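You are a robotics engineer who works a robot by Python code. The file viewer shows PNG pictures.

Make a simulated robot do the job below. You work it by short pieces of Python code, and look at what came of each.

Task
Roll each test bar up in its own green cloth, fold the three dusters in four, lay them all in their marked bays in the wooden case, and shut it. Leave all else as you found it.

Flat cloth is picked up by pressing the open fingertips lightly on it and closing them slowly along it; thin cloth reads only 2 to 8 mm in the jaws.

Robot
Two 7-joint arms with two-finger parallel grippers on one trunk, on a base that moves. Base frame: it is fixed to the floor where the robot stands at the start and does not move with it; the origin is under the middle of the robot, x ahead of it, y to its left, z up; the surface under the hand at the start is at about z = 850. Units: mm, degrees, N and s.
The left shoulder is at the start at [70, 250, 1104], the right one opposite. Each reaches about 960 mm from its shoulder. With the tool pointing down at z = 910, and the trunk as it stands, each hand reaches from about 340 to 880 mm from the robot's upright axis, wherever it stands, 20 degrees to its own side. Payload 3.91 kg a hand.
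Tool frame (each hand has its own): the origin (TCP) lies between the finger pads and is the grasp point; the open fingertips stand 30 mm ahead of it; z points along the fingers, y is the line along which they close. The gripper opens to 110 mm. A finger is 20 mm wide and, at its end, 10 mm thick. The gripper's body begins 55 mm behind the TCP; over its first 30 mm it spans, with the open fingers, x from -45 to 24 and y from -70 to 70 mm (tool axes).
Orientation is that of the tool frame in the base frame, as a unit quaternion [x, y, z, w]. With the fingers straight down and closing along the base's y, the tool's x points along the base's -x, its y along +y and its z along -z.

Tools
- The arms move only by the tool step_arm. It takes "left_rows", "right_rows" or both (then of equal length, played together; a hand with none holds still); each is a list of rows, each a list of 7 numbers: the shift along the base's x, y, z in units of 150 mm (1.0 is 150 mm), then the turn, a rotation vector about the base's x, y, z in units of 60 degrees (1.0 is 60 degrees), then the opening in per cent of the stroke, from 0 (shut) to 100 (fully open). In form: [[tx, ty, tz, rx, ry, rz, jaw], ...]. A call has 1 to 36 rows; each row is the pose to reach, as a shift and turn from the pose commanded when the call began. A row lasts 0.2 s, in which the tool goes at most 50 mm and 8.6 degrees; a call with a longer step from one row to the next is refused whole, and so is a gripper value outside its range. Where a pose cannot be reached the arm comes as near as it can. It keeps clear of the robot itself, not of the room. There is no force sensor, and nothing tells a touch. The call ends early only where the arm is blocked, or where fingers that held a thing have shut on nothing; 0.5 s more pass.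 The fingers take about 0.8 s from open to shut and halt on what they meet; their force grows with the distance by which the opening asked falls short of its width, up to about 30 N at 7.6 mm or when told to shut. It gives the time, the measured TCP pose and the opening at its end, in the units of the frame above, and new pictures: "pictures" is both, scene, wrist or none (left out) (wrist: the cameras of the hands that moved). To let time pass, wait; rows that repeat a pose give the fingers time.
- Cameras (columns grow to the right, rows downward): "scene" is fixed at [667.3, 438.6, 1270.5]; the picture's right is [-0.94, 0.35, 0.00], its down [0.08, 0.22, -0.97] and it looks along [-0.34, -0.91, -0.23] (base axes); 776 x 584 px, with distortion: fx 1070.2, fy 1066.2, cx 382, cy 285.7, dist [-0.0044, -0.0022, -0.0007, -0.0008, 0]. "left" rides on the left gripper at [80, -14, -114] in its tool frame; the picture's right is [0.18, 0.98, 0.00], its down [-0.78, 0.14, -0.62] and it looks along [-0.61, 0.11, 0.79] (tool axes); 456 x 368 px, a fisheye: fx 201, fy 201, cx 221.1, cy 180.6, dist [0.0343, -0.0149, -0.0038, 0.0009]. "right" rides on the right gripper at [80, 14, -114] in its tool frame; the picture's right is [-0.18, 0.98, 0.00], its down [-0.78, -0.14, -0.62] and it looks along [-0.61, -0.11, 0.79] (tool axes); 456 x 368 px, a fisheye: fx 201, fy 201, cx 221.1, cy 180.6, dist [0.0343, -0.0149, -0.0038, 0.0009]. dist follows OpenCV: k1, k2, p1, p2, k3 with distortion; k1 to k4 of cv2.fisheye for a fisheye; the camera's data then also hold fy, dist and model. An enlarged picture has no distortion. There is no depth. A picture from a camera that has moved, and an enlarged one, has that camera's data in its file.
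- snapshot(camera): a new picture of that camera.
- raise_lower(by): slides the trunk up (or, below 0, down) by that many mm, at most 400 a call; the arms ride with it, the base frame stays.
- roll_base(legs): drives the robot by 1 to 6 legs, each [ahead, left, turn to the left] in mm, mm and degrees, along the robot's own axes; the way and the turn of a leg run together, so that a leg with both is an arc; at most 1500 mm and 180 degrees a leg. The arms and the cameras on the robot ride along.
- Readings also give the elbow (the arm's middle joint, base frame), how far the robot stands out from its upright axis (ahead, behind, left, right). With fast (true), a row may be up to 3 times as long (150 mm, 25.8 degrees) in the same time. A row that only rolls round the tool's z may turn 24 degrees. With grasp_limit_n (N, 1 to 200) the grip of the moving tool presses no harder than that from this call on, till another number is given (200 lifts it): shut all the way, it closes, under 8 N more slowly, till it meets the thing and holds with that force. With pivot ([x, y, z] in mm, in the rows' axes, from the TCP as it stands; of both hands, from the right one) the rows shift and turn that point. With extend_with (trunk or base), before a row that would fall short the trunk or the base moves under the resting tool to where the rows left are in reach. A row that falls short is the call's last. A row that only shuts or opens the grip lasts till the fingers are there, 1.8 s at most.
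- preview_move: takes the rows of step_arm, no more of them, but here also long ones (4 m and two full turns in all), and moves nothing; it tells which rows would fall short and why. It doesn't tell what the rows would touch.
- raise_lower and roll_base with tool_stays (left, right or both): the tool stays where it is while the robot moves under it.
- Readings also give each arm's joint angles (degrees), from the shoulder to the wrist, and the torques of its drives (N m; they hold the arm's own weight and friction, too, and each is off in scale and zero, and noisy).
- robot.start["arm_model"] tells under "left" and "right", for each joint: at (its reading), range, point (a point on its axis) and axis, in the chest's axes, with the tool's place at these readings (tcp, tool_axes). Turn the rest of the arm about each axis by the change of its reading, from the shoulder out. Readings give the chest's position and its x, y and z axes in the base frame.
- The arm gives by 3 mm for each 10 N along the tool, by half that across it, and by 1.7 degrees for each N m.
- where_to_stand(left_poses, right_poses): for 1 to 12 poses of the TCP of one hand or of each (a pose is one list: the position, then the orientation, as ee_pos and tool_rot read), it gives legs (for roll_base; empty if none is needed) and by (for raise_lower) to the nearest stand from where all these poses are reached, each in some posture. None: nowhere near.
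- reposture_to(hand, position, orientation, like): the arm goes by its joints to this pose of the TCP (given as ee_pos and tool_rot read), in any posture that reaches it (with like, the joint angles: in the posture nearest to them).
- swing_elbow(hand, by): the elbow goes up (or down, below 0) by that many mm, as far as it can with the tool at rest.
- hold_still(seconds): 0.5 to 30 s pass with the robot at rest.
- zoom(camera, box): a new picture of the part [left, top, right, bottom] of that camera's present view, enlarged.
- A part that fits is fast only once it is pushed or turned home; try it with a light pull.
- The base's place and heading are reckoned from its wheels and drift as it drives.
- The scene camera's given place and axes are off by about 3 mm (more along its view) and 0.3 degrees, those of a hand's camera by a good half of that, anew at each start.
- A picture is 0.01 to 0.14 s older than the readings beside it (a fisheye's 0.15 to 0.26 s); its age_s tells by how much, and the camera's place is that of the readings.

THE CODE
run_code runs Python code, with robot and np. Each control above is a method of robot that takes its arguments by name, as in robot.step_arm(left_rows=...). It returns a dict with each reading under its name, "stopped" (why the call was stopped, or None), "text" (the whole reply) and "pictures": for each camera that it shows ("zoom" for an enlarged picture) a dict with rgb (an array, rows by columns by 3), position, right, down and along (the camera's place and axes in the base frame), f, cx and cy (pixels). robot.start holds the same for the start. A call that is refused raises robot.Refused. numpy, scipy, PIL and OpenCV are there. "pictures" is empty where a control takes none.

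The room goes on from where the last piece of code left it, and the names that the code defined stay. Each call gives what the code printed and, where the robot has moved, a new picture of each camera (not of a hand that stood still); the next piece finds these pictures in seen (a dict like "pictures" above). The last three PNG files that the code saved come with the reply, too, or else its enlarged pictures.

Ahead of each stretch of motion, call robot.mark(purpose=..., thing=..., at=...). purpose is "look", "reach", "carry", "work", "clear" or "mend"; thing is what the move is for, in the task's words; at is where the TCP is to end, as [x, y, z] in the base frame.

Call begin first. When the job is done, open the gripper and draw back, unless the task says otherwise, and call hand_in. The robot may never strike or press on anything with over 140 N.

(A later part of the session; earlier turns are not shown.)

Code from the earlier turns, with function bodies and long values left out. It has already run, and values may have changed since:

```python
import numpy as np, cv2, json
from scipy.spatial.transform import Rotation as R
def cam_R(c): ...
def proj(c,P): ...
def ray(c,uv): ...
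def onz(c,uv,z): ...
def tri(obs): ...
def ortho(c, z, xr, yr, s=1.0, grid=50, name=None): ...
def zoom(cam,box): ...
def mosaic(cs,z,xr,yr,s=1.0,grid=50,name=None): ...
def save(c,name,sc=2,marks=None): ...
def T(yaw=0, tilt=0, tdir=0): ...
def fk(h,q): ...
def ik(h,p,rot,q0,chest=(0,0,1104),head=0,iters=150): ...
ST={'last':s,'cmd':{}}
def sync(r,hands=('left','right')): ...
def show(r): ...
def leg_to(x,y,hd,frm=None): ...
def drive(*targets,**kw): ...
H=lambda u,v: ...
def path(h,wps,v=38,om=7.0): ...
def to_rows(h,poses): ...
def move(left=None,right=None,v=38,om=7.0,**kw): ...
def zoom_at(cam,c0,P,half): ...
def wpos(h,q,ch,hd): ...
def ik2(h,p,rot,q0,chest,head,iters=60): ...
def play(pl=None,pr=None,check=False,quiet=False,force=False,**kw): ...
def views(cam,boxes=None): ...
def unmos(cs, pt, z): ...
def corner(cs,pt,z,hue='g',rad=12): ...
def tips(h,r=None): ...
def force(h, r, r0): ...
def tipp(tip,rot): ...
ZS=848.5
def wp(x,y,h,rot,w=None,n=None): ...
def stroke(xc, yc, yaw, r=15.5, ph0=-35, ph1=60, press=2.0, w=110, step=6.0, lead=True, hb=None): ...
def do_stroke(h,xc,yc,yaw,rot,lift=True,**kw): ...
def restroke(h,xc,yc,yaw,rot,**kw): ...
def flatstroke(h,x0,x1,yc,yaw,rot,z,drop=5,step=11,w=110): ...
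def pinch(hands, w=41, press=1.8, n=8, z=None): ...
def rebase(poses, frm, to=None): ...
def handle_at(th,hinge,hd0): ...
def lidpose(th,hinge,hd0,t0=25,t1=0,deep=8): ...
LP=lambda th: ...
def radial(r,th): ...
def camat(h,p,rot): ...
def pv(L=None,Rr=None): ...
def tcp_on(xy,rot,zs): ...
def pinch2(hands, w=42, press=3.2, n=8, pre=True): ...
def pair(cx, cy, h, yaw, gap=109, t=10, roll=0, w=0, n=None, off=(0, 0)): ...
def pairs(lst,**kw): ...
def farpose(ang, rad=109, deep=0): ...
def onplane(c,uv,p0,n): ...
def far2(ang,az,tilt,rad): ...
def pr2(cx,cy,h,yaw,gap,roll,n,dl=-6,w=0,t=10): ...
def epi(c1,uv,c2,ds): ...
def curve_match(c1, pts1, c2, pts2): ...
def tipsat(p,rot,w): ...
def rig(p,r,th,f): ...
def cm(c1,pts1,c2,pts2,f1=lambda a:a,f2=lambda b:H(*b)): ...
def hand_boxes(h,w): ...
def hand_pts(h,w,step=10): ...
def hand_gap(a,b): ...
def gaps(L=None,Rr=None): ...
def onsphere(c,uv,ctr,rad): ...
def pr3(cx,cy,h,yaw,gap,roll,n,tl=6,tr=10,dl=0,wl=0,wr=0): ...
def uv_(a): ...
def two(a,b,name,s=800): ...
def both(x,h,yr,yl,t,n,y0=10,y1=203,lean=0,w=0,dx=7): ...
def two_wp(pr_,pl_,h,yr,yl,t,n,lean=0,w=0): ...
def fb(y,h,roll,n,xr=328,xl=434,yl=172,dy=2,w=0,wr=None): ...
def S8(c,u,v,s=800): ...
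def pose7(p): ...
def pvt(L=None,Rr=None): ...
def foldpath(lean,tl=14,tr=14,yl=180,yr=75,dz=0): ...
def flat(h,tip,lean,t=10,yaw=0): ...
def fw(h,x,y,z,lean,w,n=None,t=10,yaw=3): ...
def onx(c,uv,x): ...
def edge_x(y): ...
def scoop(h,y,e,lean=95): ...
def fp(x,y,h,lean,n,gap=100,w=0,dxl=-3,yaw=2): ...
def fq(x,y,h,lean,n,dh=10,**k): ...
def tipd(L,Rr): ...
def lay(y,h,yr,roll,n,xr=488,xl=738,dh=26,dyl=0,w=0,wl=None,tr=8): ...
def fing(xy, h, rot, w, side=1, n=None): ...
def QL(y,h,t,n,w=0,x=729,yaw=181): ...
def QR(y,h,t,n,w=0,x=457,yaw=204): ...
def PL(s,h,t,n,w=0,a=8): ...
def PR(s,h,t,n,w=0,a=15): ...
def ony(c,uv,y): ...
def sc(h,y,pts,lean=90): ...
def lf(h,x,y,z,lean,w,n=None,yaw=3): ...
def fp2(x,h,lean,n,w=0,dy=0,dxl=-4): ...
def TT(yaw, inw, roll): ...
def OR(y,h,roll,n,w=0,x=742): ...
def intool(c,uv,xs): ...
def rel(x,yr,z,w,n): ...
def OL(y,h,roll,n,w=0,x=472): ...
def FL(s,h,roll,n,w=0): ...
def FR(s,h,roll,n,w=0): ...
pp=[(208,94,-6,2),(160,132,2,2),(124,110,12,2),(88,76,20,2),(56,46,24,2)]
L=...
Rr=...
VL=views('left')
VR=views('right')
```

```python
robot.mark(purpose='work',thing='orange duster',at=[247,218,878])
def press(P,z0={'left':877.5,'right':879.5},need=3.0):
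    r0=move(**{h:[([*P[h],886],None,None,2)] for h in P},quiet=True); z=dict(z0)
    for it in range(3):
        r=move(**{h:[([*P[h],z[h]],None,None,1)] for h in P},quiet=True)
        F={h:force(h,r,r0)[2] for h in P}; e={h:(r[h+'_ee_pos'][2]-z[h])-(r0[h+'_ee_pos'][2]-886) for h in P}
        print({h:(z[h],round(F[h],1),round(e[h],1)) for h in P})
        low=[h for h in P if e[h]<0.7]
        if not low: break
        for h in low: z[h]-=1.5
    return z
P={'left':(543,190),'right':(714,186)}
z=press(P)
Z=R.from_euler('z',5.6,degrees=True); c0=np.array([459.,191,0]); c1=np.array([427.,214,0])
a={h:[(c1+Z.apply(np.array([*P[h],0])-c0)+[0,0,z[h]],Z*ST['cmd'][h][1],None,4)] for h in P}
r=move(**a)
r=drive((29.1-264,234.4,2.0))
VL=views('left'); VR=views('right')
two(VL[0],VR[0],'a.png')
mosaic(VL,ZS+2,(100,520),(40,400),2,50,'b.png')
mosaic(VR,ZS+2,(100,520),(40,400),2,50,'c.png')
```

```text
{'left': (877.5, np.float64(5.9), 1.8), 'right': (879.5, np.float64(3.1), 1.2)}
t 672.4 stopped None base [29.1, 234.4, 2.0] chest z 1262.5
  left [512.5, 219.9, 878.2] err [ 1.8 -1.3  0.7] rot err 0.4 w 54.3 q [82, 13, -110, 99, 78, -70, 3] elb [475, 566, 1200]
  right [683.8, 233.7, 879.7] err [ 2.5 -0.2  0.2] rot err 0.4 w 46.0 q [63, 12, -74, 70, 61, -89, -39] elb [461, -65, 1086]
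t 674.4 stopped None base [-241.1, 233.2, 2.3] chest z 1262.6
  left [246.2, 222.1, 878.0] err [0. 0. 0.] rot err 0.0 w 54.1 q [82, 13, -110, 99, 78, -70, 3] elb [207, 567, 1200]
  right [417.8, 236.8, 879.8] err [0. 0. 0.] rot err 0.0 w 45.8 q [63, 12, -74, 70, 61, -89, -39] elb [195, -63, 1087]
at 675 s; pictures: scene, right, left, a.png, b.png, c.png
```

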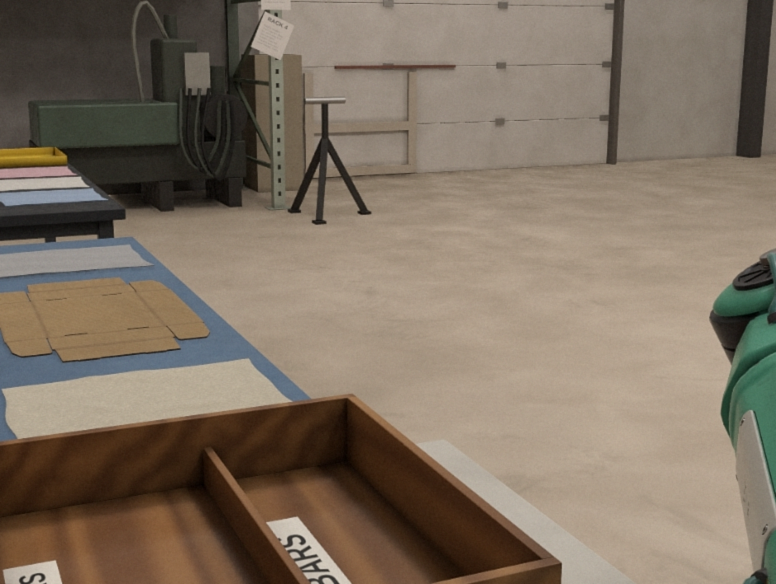

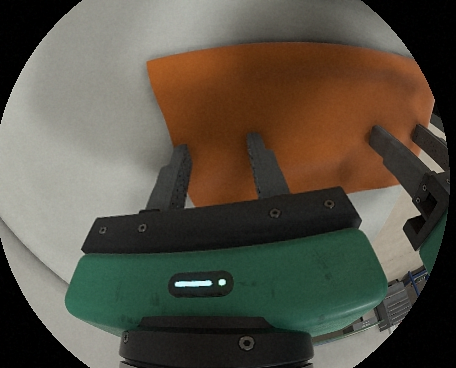

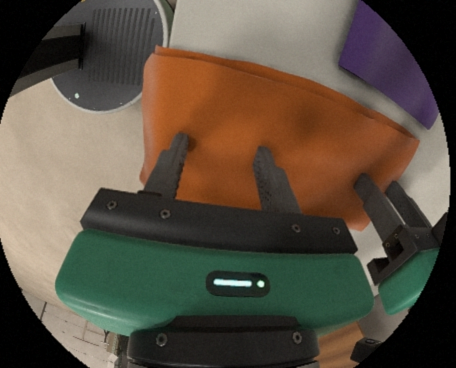

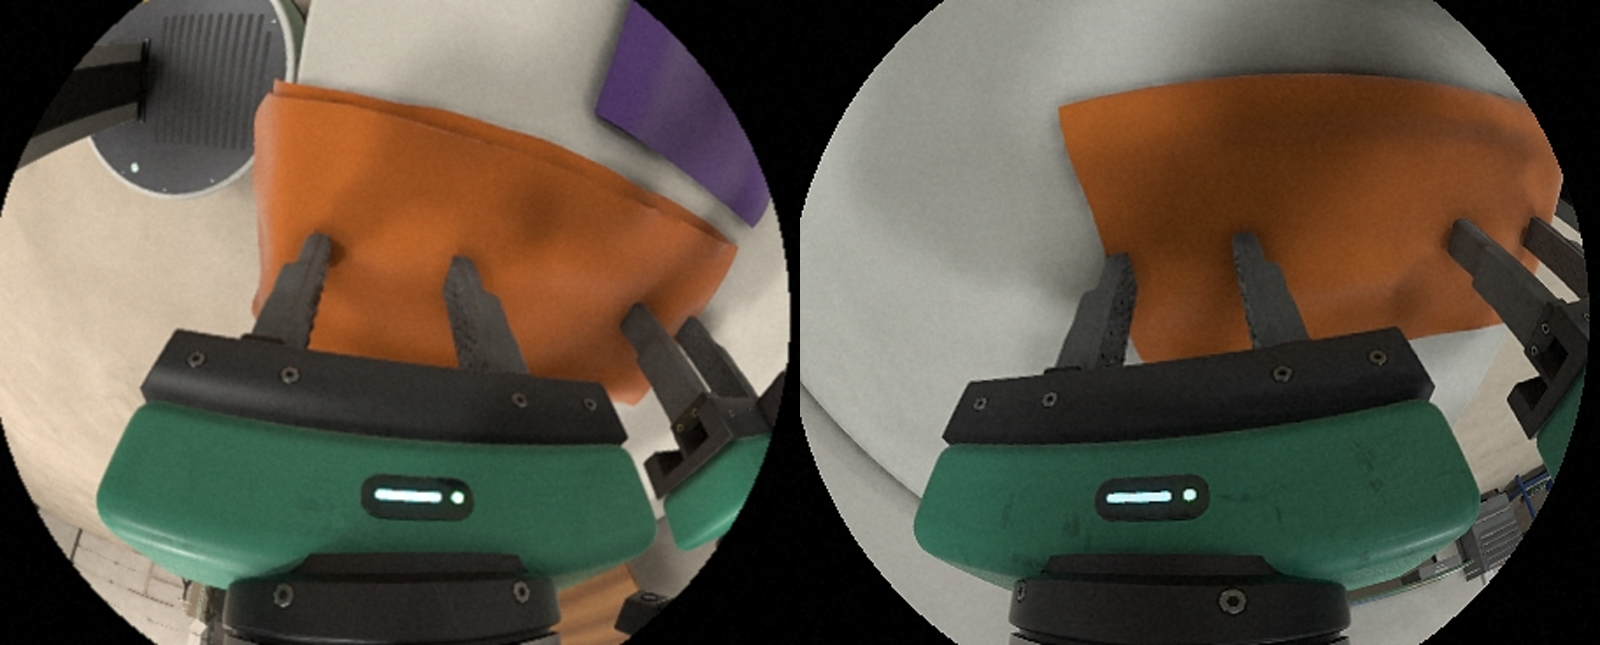

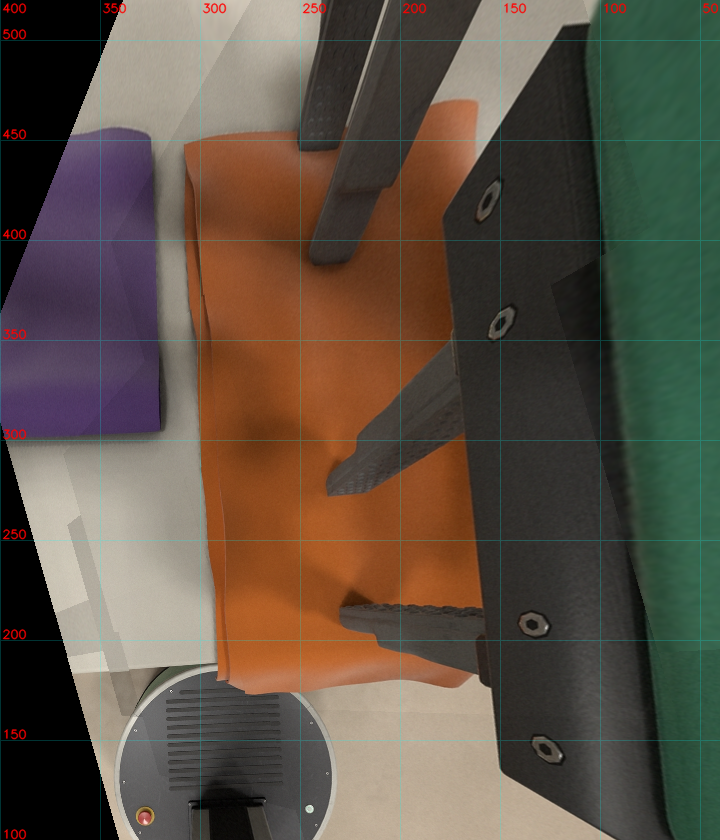

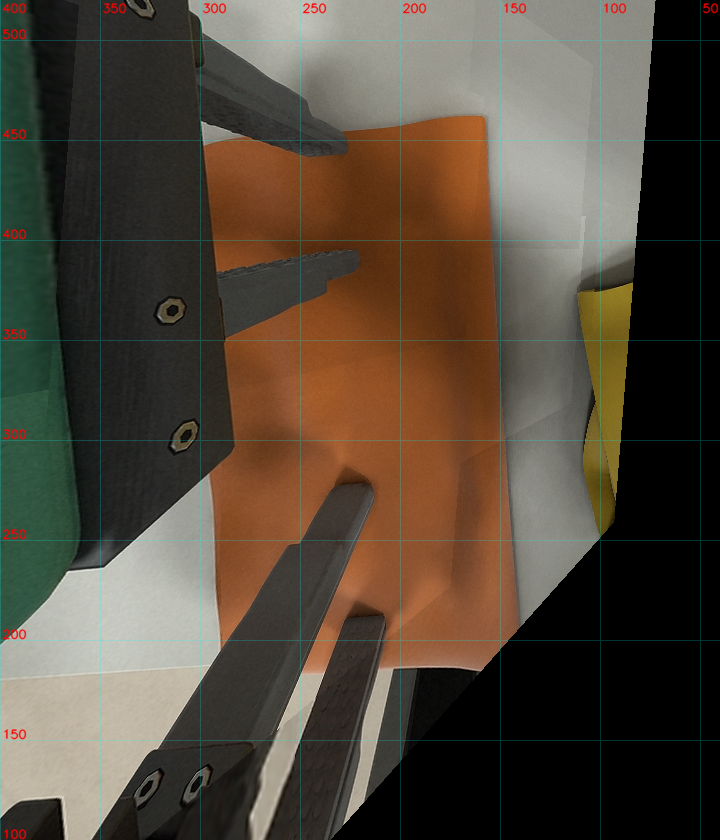

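```python
yl,yr=273,160; el,er=188,195
L=[([242,250,915],None,54,1),fw('left',205,275,935,15,66,3),fw('left',178,278,915,42,80,4),fw('left',el-40,yl,875,68,80,4),fw('left',el-54,yl,846,90,80,3)]
Rr=[([420,212,915],None,46,1),fw('right',310,150,935,8,60,3),fw('right',195,152,925,42,80,4),fw('right',er-44,yr,875,68,80,4),fw('right',er-54,yr,846,90,80,3)]
print(gaps(L,Rr),pvt(L,Rr))
if min(gaps(L,Rr))>15 and pvt(L,Rr)=='OK':
    robot.mark(purpose='reach',thing='orange duster',at=list(L[-1][0]))
    move(L,Rr)
    zl=zoom('left',[120,20,320,220]); zr=zoom('right',[120,20,320,220]); two(zl,zr,'a.png')
    two(zoom('left',[180,90,260,170]),zoom('right',[190,85,270,165]),'b.png')
```

```text
[31, 56, 87, 100, 101, 97, 84, 74, 68, 64, 60, 55, 52, 50, 50, 50, 50, 50] OK
t 679.4 stopped None base [-241.2, 233.2, 2.3] chest z 1262.0
  left [103.5, 276.8, 846.8] err [-0.7  0.1  0.8] rot err 0.2 w 80.4 q [48, 16, -133, 112, -53, -115, 23] elb [96, 588, 992]
  right [111.1, 152.9, 846.8] err [-0.7 -0.4  0.8] rot err 0.2 w 79.8 q [25, 37, -105, 116, -75, -87, 15] elb [-19, -238, 961]
at 679 s; pictures: scene, right, left, a.png, b.png
```

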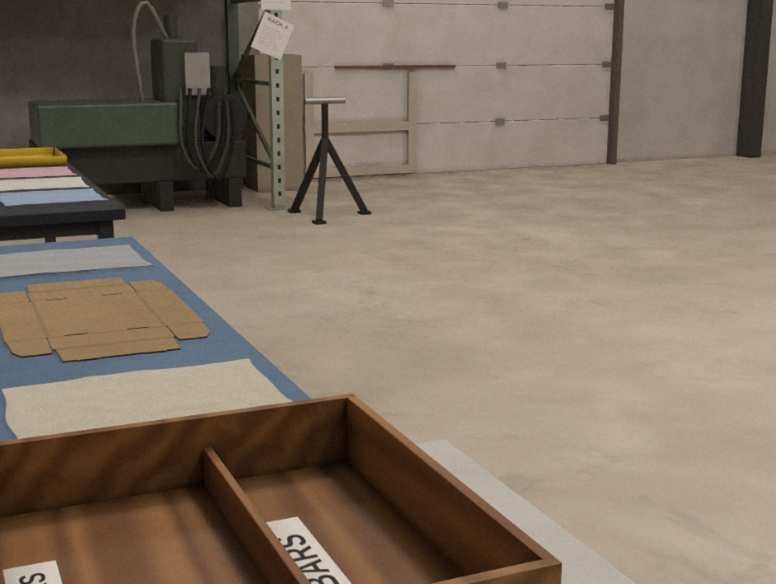

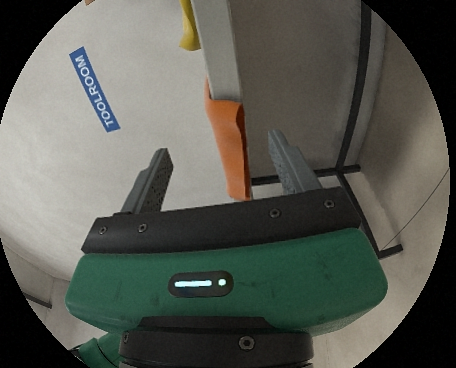

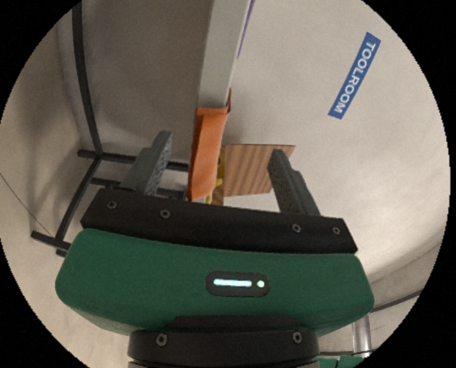

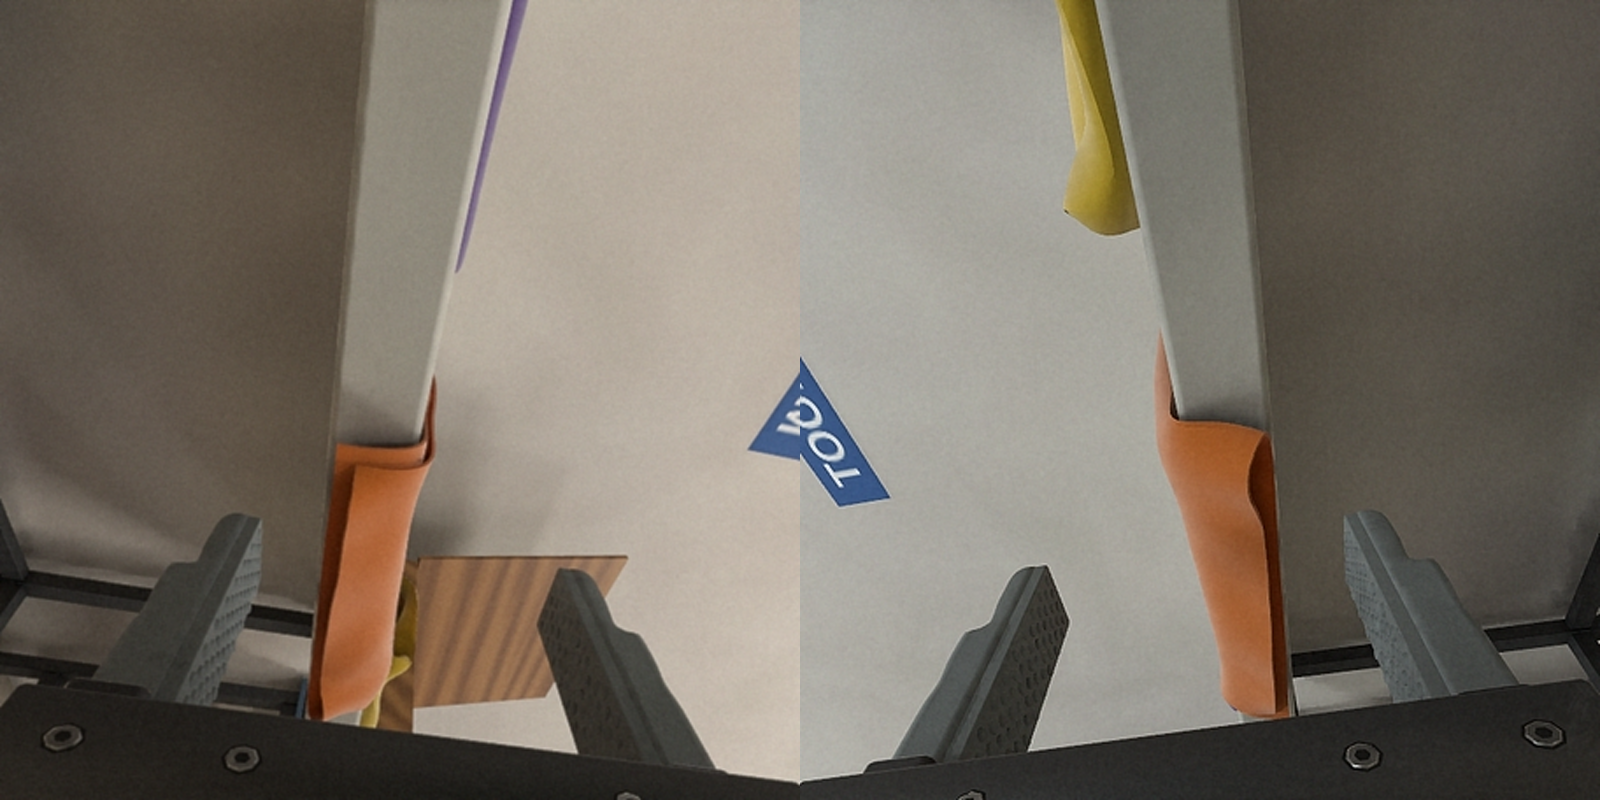

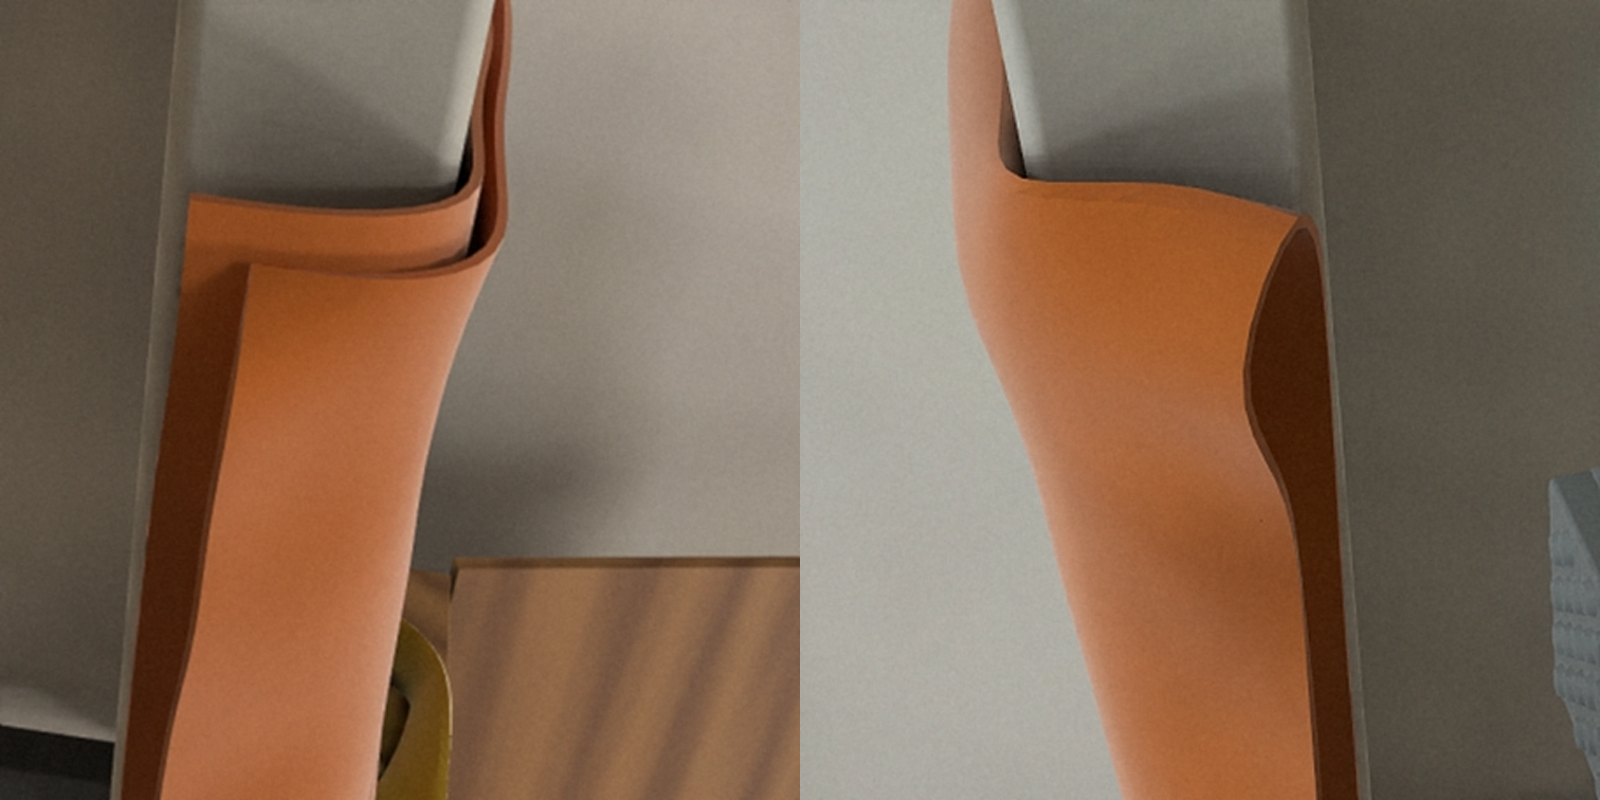

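```python
def uf(h,x,y,z,lean,w,n=None,yaw=3):
    rot=flat(h,[0,0,0],lean,10,yaw)[1]; sd=-1 if h=='right' else 1
    return (np.array([x,y,z],float)-rot.apply([0,sd*w/2,30.]),rot,w/1.1,n)
eL,eR=182,192; yl,yr=272,162
L=[uf('left',eL+5,yl,878,84,90,3),uf('left',eL+42,yl,866,78,90,2),uf('left',eL+44,yl,856,78,90,2)]
Rr=[uf('right',eR+5,yr,878,84,90,3),uf('right',eR+42,yr,868,78,90,2),uf('right',eR+44,yr,858,78,90,2)]
print(gaps(L,Rr),pvt(L,Rr))
robot.mark(purpose='work',thing='orange duster',at=list(L[-1][0]))
r0=move(L,Rr)
r=move([uf('left',eL+44,yl,846.5,78,90,2)],[uf('right',eR+44,yr,848.5,78,90,2)])
print(force('left',r,r0),force('right',r,r0))
two(zoom('left',[170,60,330,220]),zoom('right',[110,60,270,220]),'a.png')
```

```text
[49, 48, 48, 47, 47, 47, 47] OK
t 681.1 stopped None base [-241.2, 233.2, 2.3] chest z 1262.4
  left [186.5, 275.3, 818.6] err [-1.   0.1  0.5] rot err 0.2 w 80.4 q [45, 23, -116, 109, -44, -93, 22] elb [75, 635, 993]
  right [197.6, 153.9, 821.1] err [-0.5 -0.9  1. ] rot err 0.4 w 82.8 q [31, 38, -99, 113, -55, -76, 16] elb [15, -239, 981]
t 682.1 stopped None base [-241.2, 233.2, 2.3] chest z 1262.6
  left [187.1, 275.2, 813.5] err [-0.4 -0.   4.9] rot err 1.3 w 82.5 q [45, 23, -116, 107, -45, -93, 23] elb [72, 633, 990]
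  right [198.3, 154.8, 815.7] err [0.2 0.  5.1] rot err 1.1 w 82.7 q [31, 37, -98, 112, -56, -76, 17] elb [14, -236, 978]
[ 0.7  2.3 13.6] [ 2.  -0.1 10.5]
at 682 s; pictures: scene, right, left, a.png
```

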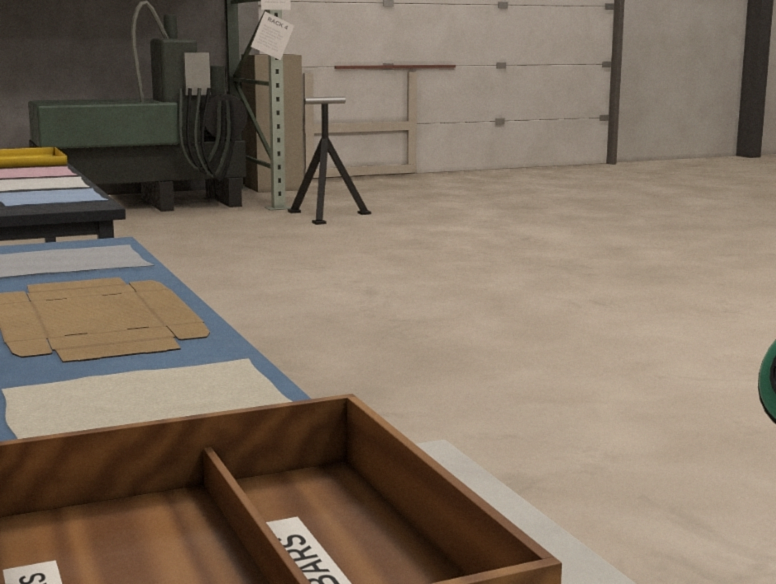

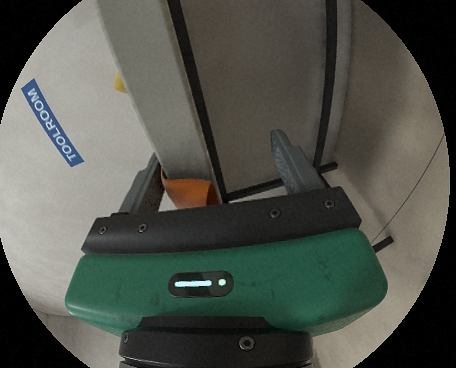

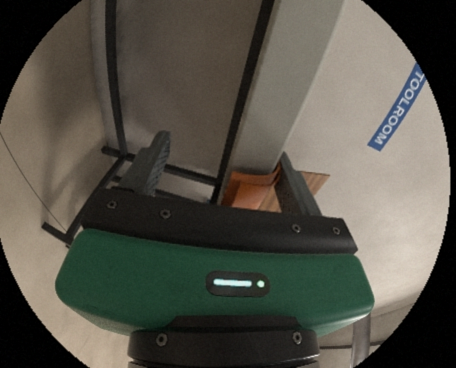

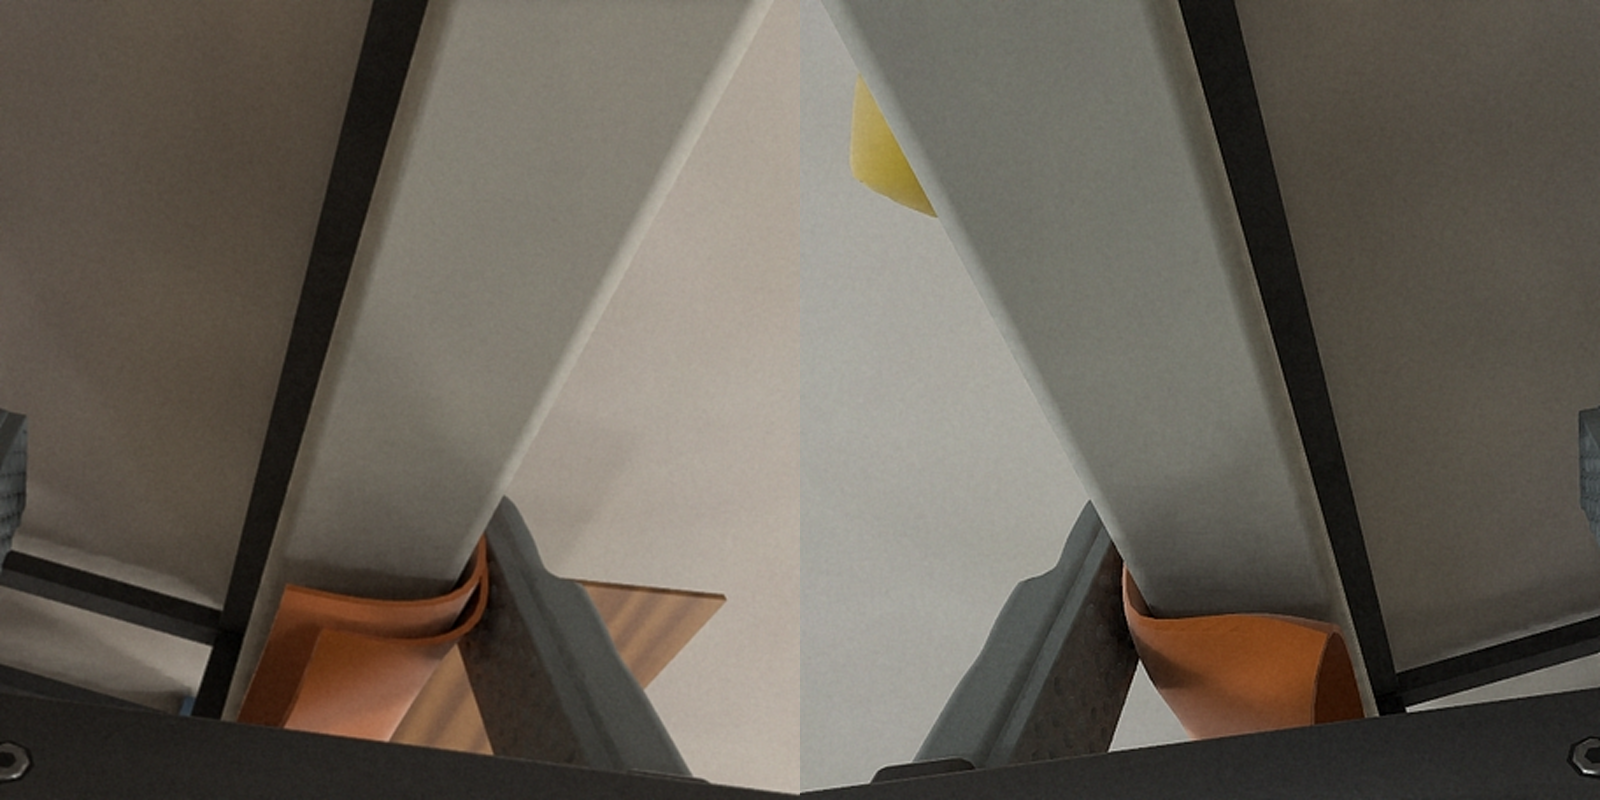

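```python
L=[uf('left',eL+43,yl,849,78,90,1),uf('left',eL+23,yl,849,78,90,3),uf('left',eL+21,yl,864,80,90,2),lf('left',eL+11,yl,785,90,90,2)]
Rr=[uf('right',eR+43,yr,851,78,90,1),uf('right',eR+23,yr,851,78,90,3),uf('right',eR+21,yr,866,80,90,2),lf('right',eR+11,yr,785,90,90,2)]
print(gaps(L,Rr),pvt(L,Rr))
move(L,Rr)
zl=zoom('left',[150,100,290,240]); zr=zoom('right',[150,100,290,240]); two(zl,zr,'a.png')
```

```text
[47, 47, 47, 47, 47, 47, 48, 48] OK
t 684.8 stopped None base [-241.2, 233.2, 2.3] chest z 1262.3
  left [162.2, 275.5, 830.8] err [-1.  -0.2  0.8] rot err 0.2 w 80.4 q [40, 23, -116, 106, -60, -97, 19] elb [48, 634, 969]
  right [174.0, 154.7, 830.2] err [ 0.2 -0.6  0.2] rot err 0.2 w 80.9 q [29, 36, -101, 110, -70, -82, 19] elb [4, -232, 969]
at 685 s; pictures: scene, right, left, a.png
```

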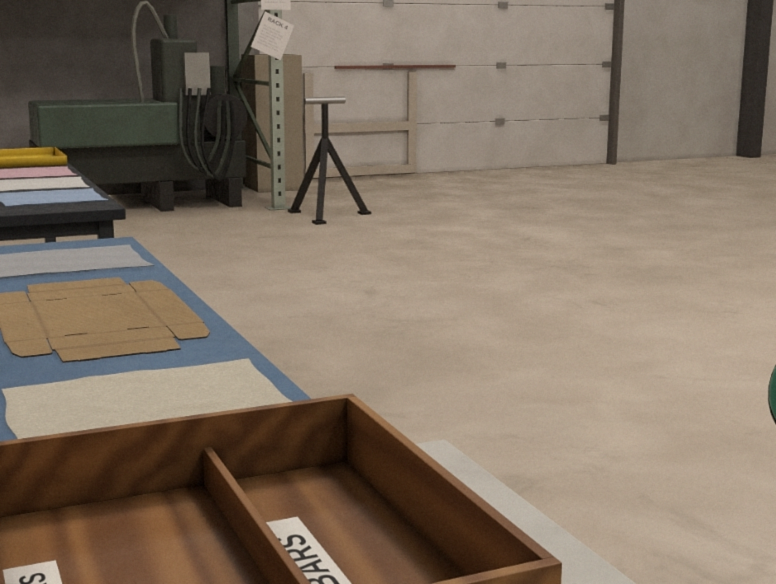

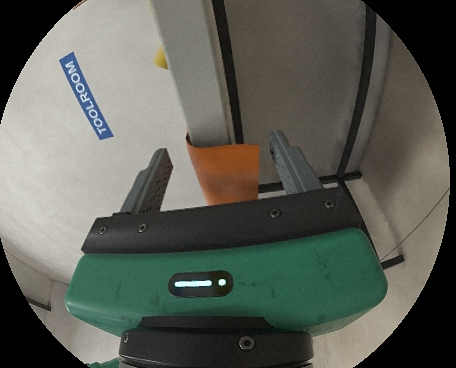

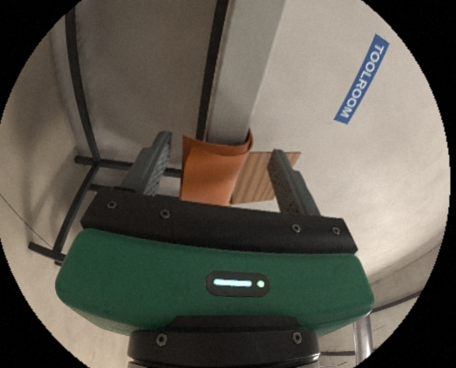

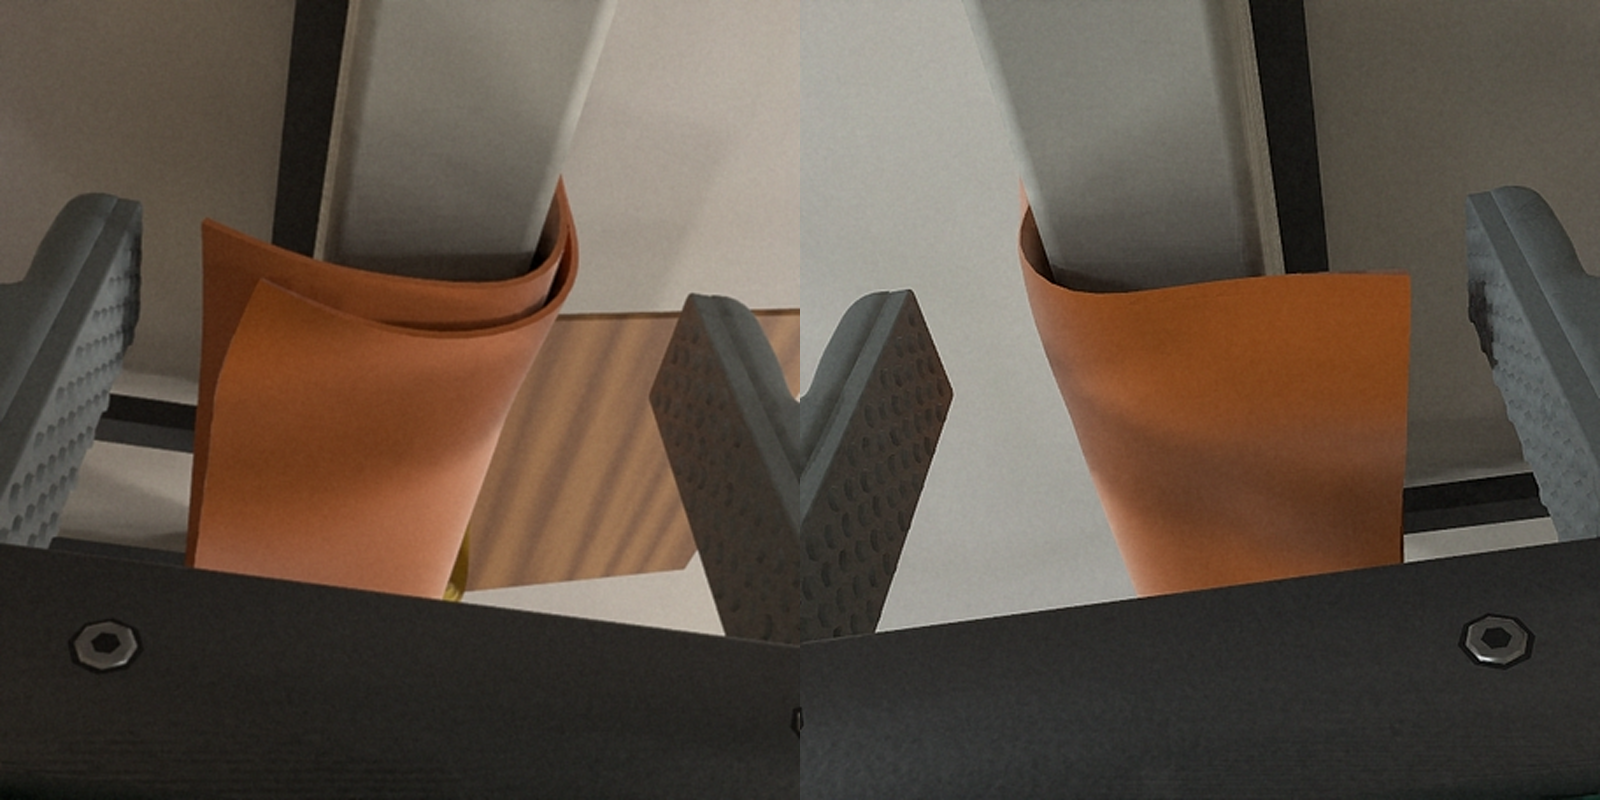

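```python
for y in (288,291,294): print(y,[ony(zl,S8(zl,u,v),y)[0].round(0) for u,v in [(205,220),(320,262),(470,284),(560,250)]])
for y in (283,286): print(y,[ony(zl,S8(zl,u,v),y)[0].round(0) for u,v in [(263,280),(450,335),(572,270)]])
for y in (138,141,144): print(y,[ony(zr,S8(zr,u,v),y)[0].round(0) for u,v in [(610,273),(450,275),(290,292),(222,245)]])
print(tips('left').round(0)[[2,6]],tips('right').round(0)[[0,4]])
```

```text
288 [array([182., 288., 801.]), array([177., 288., 817.]), array([177., 288., 838.]), array([189., 288., 852.])]
291 [array([177., 291., 802.]), array([172., 291., 817.]), array([173., 291., 837.]), array([184., 291., 850.])]
294 [array([173., 294., 803.]), array([168., 294., 817.]), array([168., 294., 836.]), array([180., 294., 849.])]
283 [array([177., 283., 810.]), array([172., 283., 836.]), array([192., 283., 855.])]
286 [array([173., 286., 810.]), array([168., 286., 835.]), array([188., 286., 854.])]
138 [array([179., 138., 802.]), array([183., 138., 821.]), array([185., 138., 842.]), array([197., 138., 852.])]
141 [array([182., 141., 801.]), array([186., 141., 821.]), array([188., 141., 843.]), array([201., 141., 853.])]
144 [array([185., 144., 801.]), array([190., 144., 822.]), array([192., 144., 844.]), array([205., 144., 855.])]
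[[193. 282. 791.]
 [191. 262. 791.]] [[205. 152. 790.]
 [201. 171. 790.]]
at 685 s; pictures: none, as the robot has not moved
```

```python
arc=[(0,803,84,2),(-13,807,76,2),(-25,812,66,2),(-39,823,52,2),(-48,838,36,2),(-51,852,24,2)]
L=[lf('left',196+dx,271,z,92 if z<830 else 88,w,n) for dx,z,w,n in arc]
Rr=[lf('right',202+dx,161,z,92 if z<830 else 88,w,n) for dx,z,w,n in arc]
print(gaps(L,Rr),pvt(L,Rr))
if pvt(L,Rr)=='OK':
    robot.mark(purpose='reach',thing='orange duster',at=list(L[-1][0]))
    move(L,Rr)
    two(zoom('left',[165,80,285,200]),zoom('right',[160,80,280,200]),'a.png')
```

```text
[47, 47, 47, 47, 47, 47, 47, 47, 47, 47, 47, 47] OK
t 687.7 stopped None base [-241.2, 233.2, 2.3] chest z 1262.4
  left [114.7, 274.8, 865.8] err [-1.   0.1  0.8] rot err 0.3 w 22.2 q [34, 26, -112, 116, -64, -98, 10] elb [12, 649, 953]
  right [122.1, 153.6, 865.3] err [-0.1 -0.7  0.3] rot err 0.2 w 22.0 q [26, 38, -103, 120, -71, -86, 12] elb [-14, -244, 968]
at 688 s; pictures: scene, right, left, a.png
```

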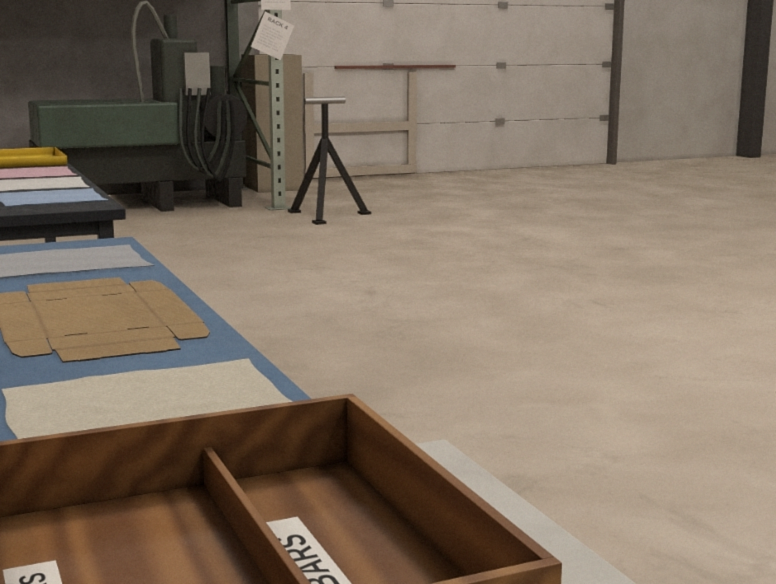

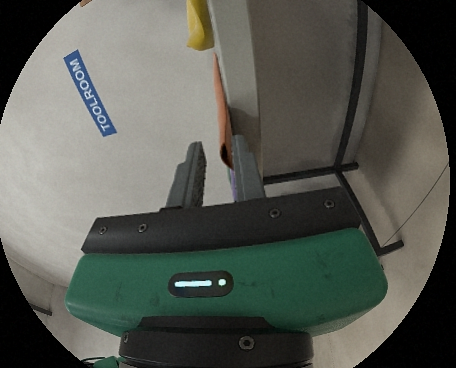

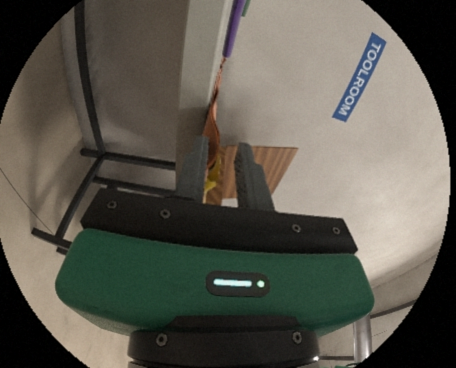

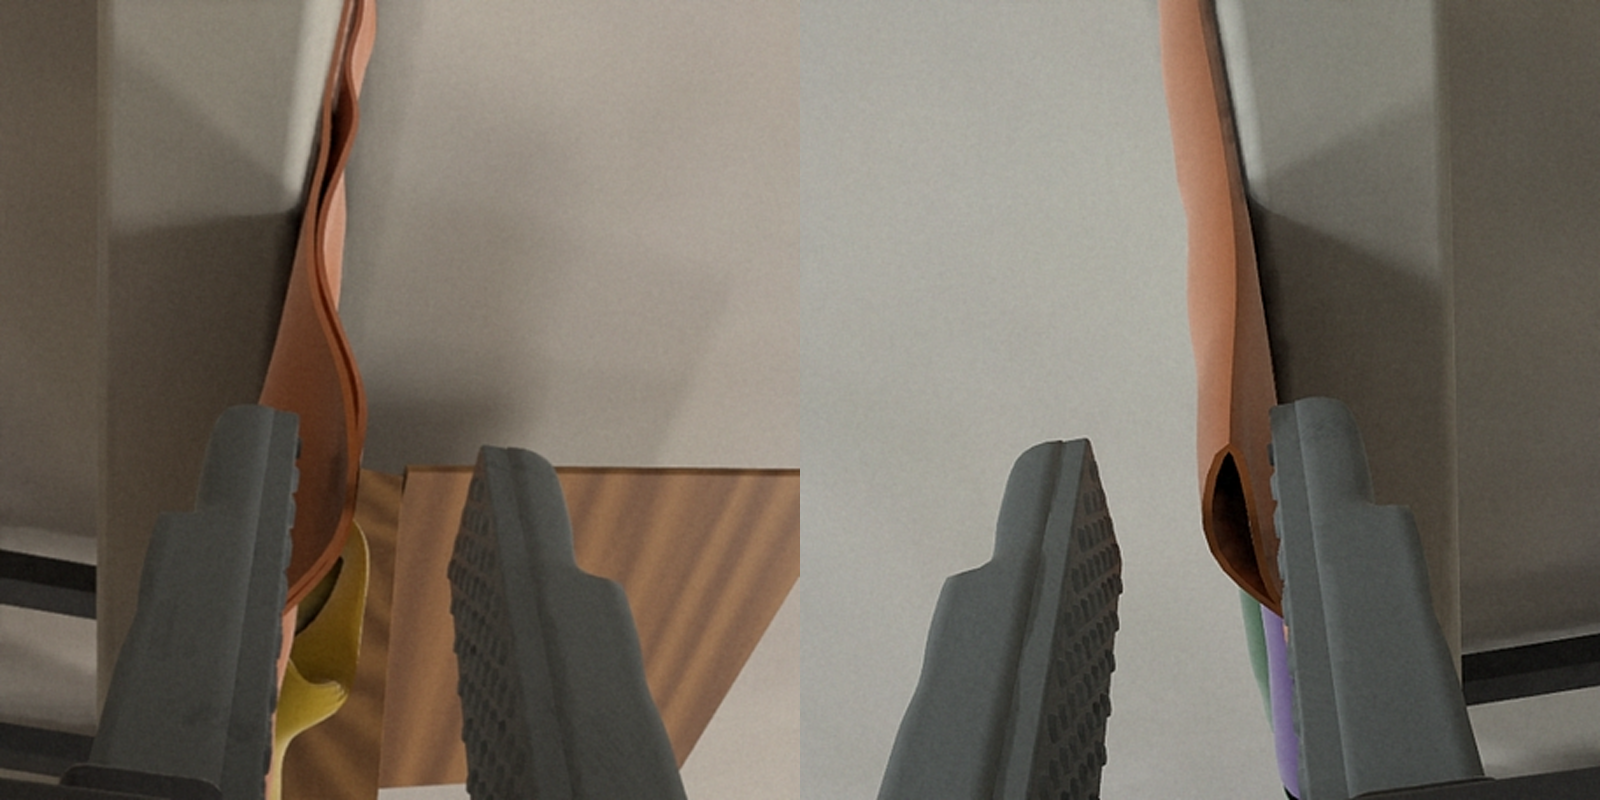

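```python
r=move([lf('left',146,271,855,88,0,4)],[lf('right',152,161,855,88,0,4)])
def fp2(x,h,lean,n,w=0):
    dy=(x-150)*0.061; dx=-6-4*min(1,(x-150)/150)
    return fw('left',x+dx,271+dy,ZS+h,lean,w,n),fw('right',x,161+dy,ZS+h,lean,w,n)
pp=[(166,22,78,2),(200,50,58,3),(248,92,32,4),(298,136,2,4),(336,112,-12,2),(372,74,-22,2),(396,44,-28,2)]
L=[fp2(*p)[0] for p in pp]; Rr=[fp2(*p)[1] for p in pp]
print(gaps(L,Rr),pvt(L,Rr))
if min(r['right_width'],r['left_width'])>2.2 and min(gaps(L,Rr))>15 and pvt(L,Rr)=='OK':
    robot.mark(purpose='work',thing='orange duster',at=list(L[-1][0]))
    move(L,Rr)
    VL=views('left'); VR=views('right')
    two(VL[0],VR[0],'a.png')
    mosaic(VL,ZS+2,(200,560),(80,400),2,50,'b.png')
    mosaic(VR,ZS+2,(200,560),(80,400),2,50,'c.png')
```

```text
t 689.0 stopped None base [-241.2, 233.2, 2.3] chest z 1262.4
  left [115.0, 274.8, 856.9] err [-1.2  0.1  0.9] rot err 0.3 w 2.5 q [33, 26, -112, 114, -65, -98, 11] elb [10, 648, 950]
  right [122.7, 153.8, 856.1] err [-0.1 -0.5  0.1] rot err 0.3 w 2.5 q [26, 38, -103, 118, -72, -86, 13] elb [-15, -242, 966]
[47, 47, 47, 47, 47, 47, 47, 47, 47, 47, 47, 47, 47, 47, 47, 47, 47, 47, 47] OK
t 693.2 stopped None base [-241.2, 233.2, 2.3] chest z 1262.7
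  left [398.8, 292.4, 918.5] err [-0.8  0.5 -0.1] rot err 0.3 w 2.3 q [63, 9, -64, 56, 83, -104, -43] elb [176, 545, 1090]
  right [409.7, 170.8, 918.5] err [-0.4 -0.7 -0.1] rot err 0.3 w 2.5 q [64, 14, -66, 57, 85, -105, -47] elb [198, -82, 1098]
at 693 s; pictures: scene, right, left, a.png, b.png, c.png
```

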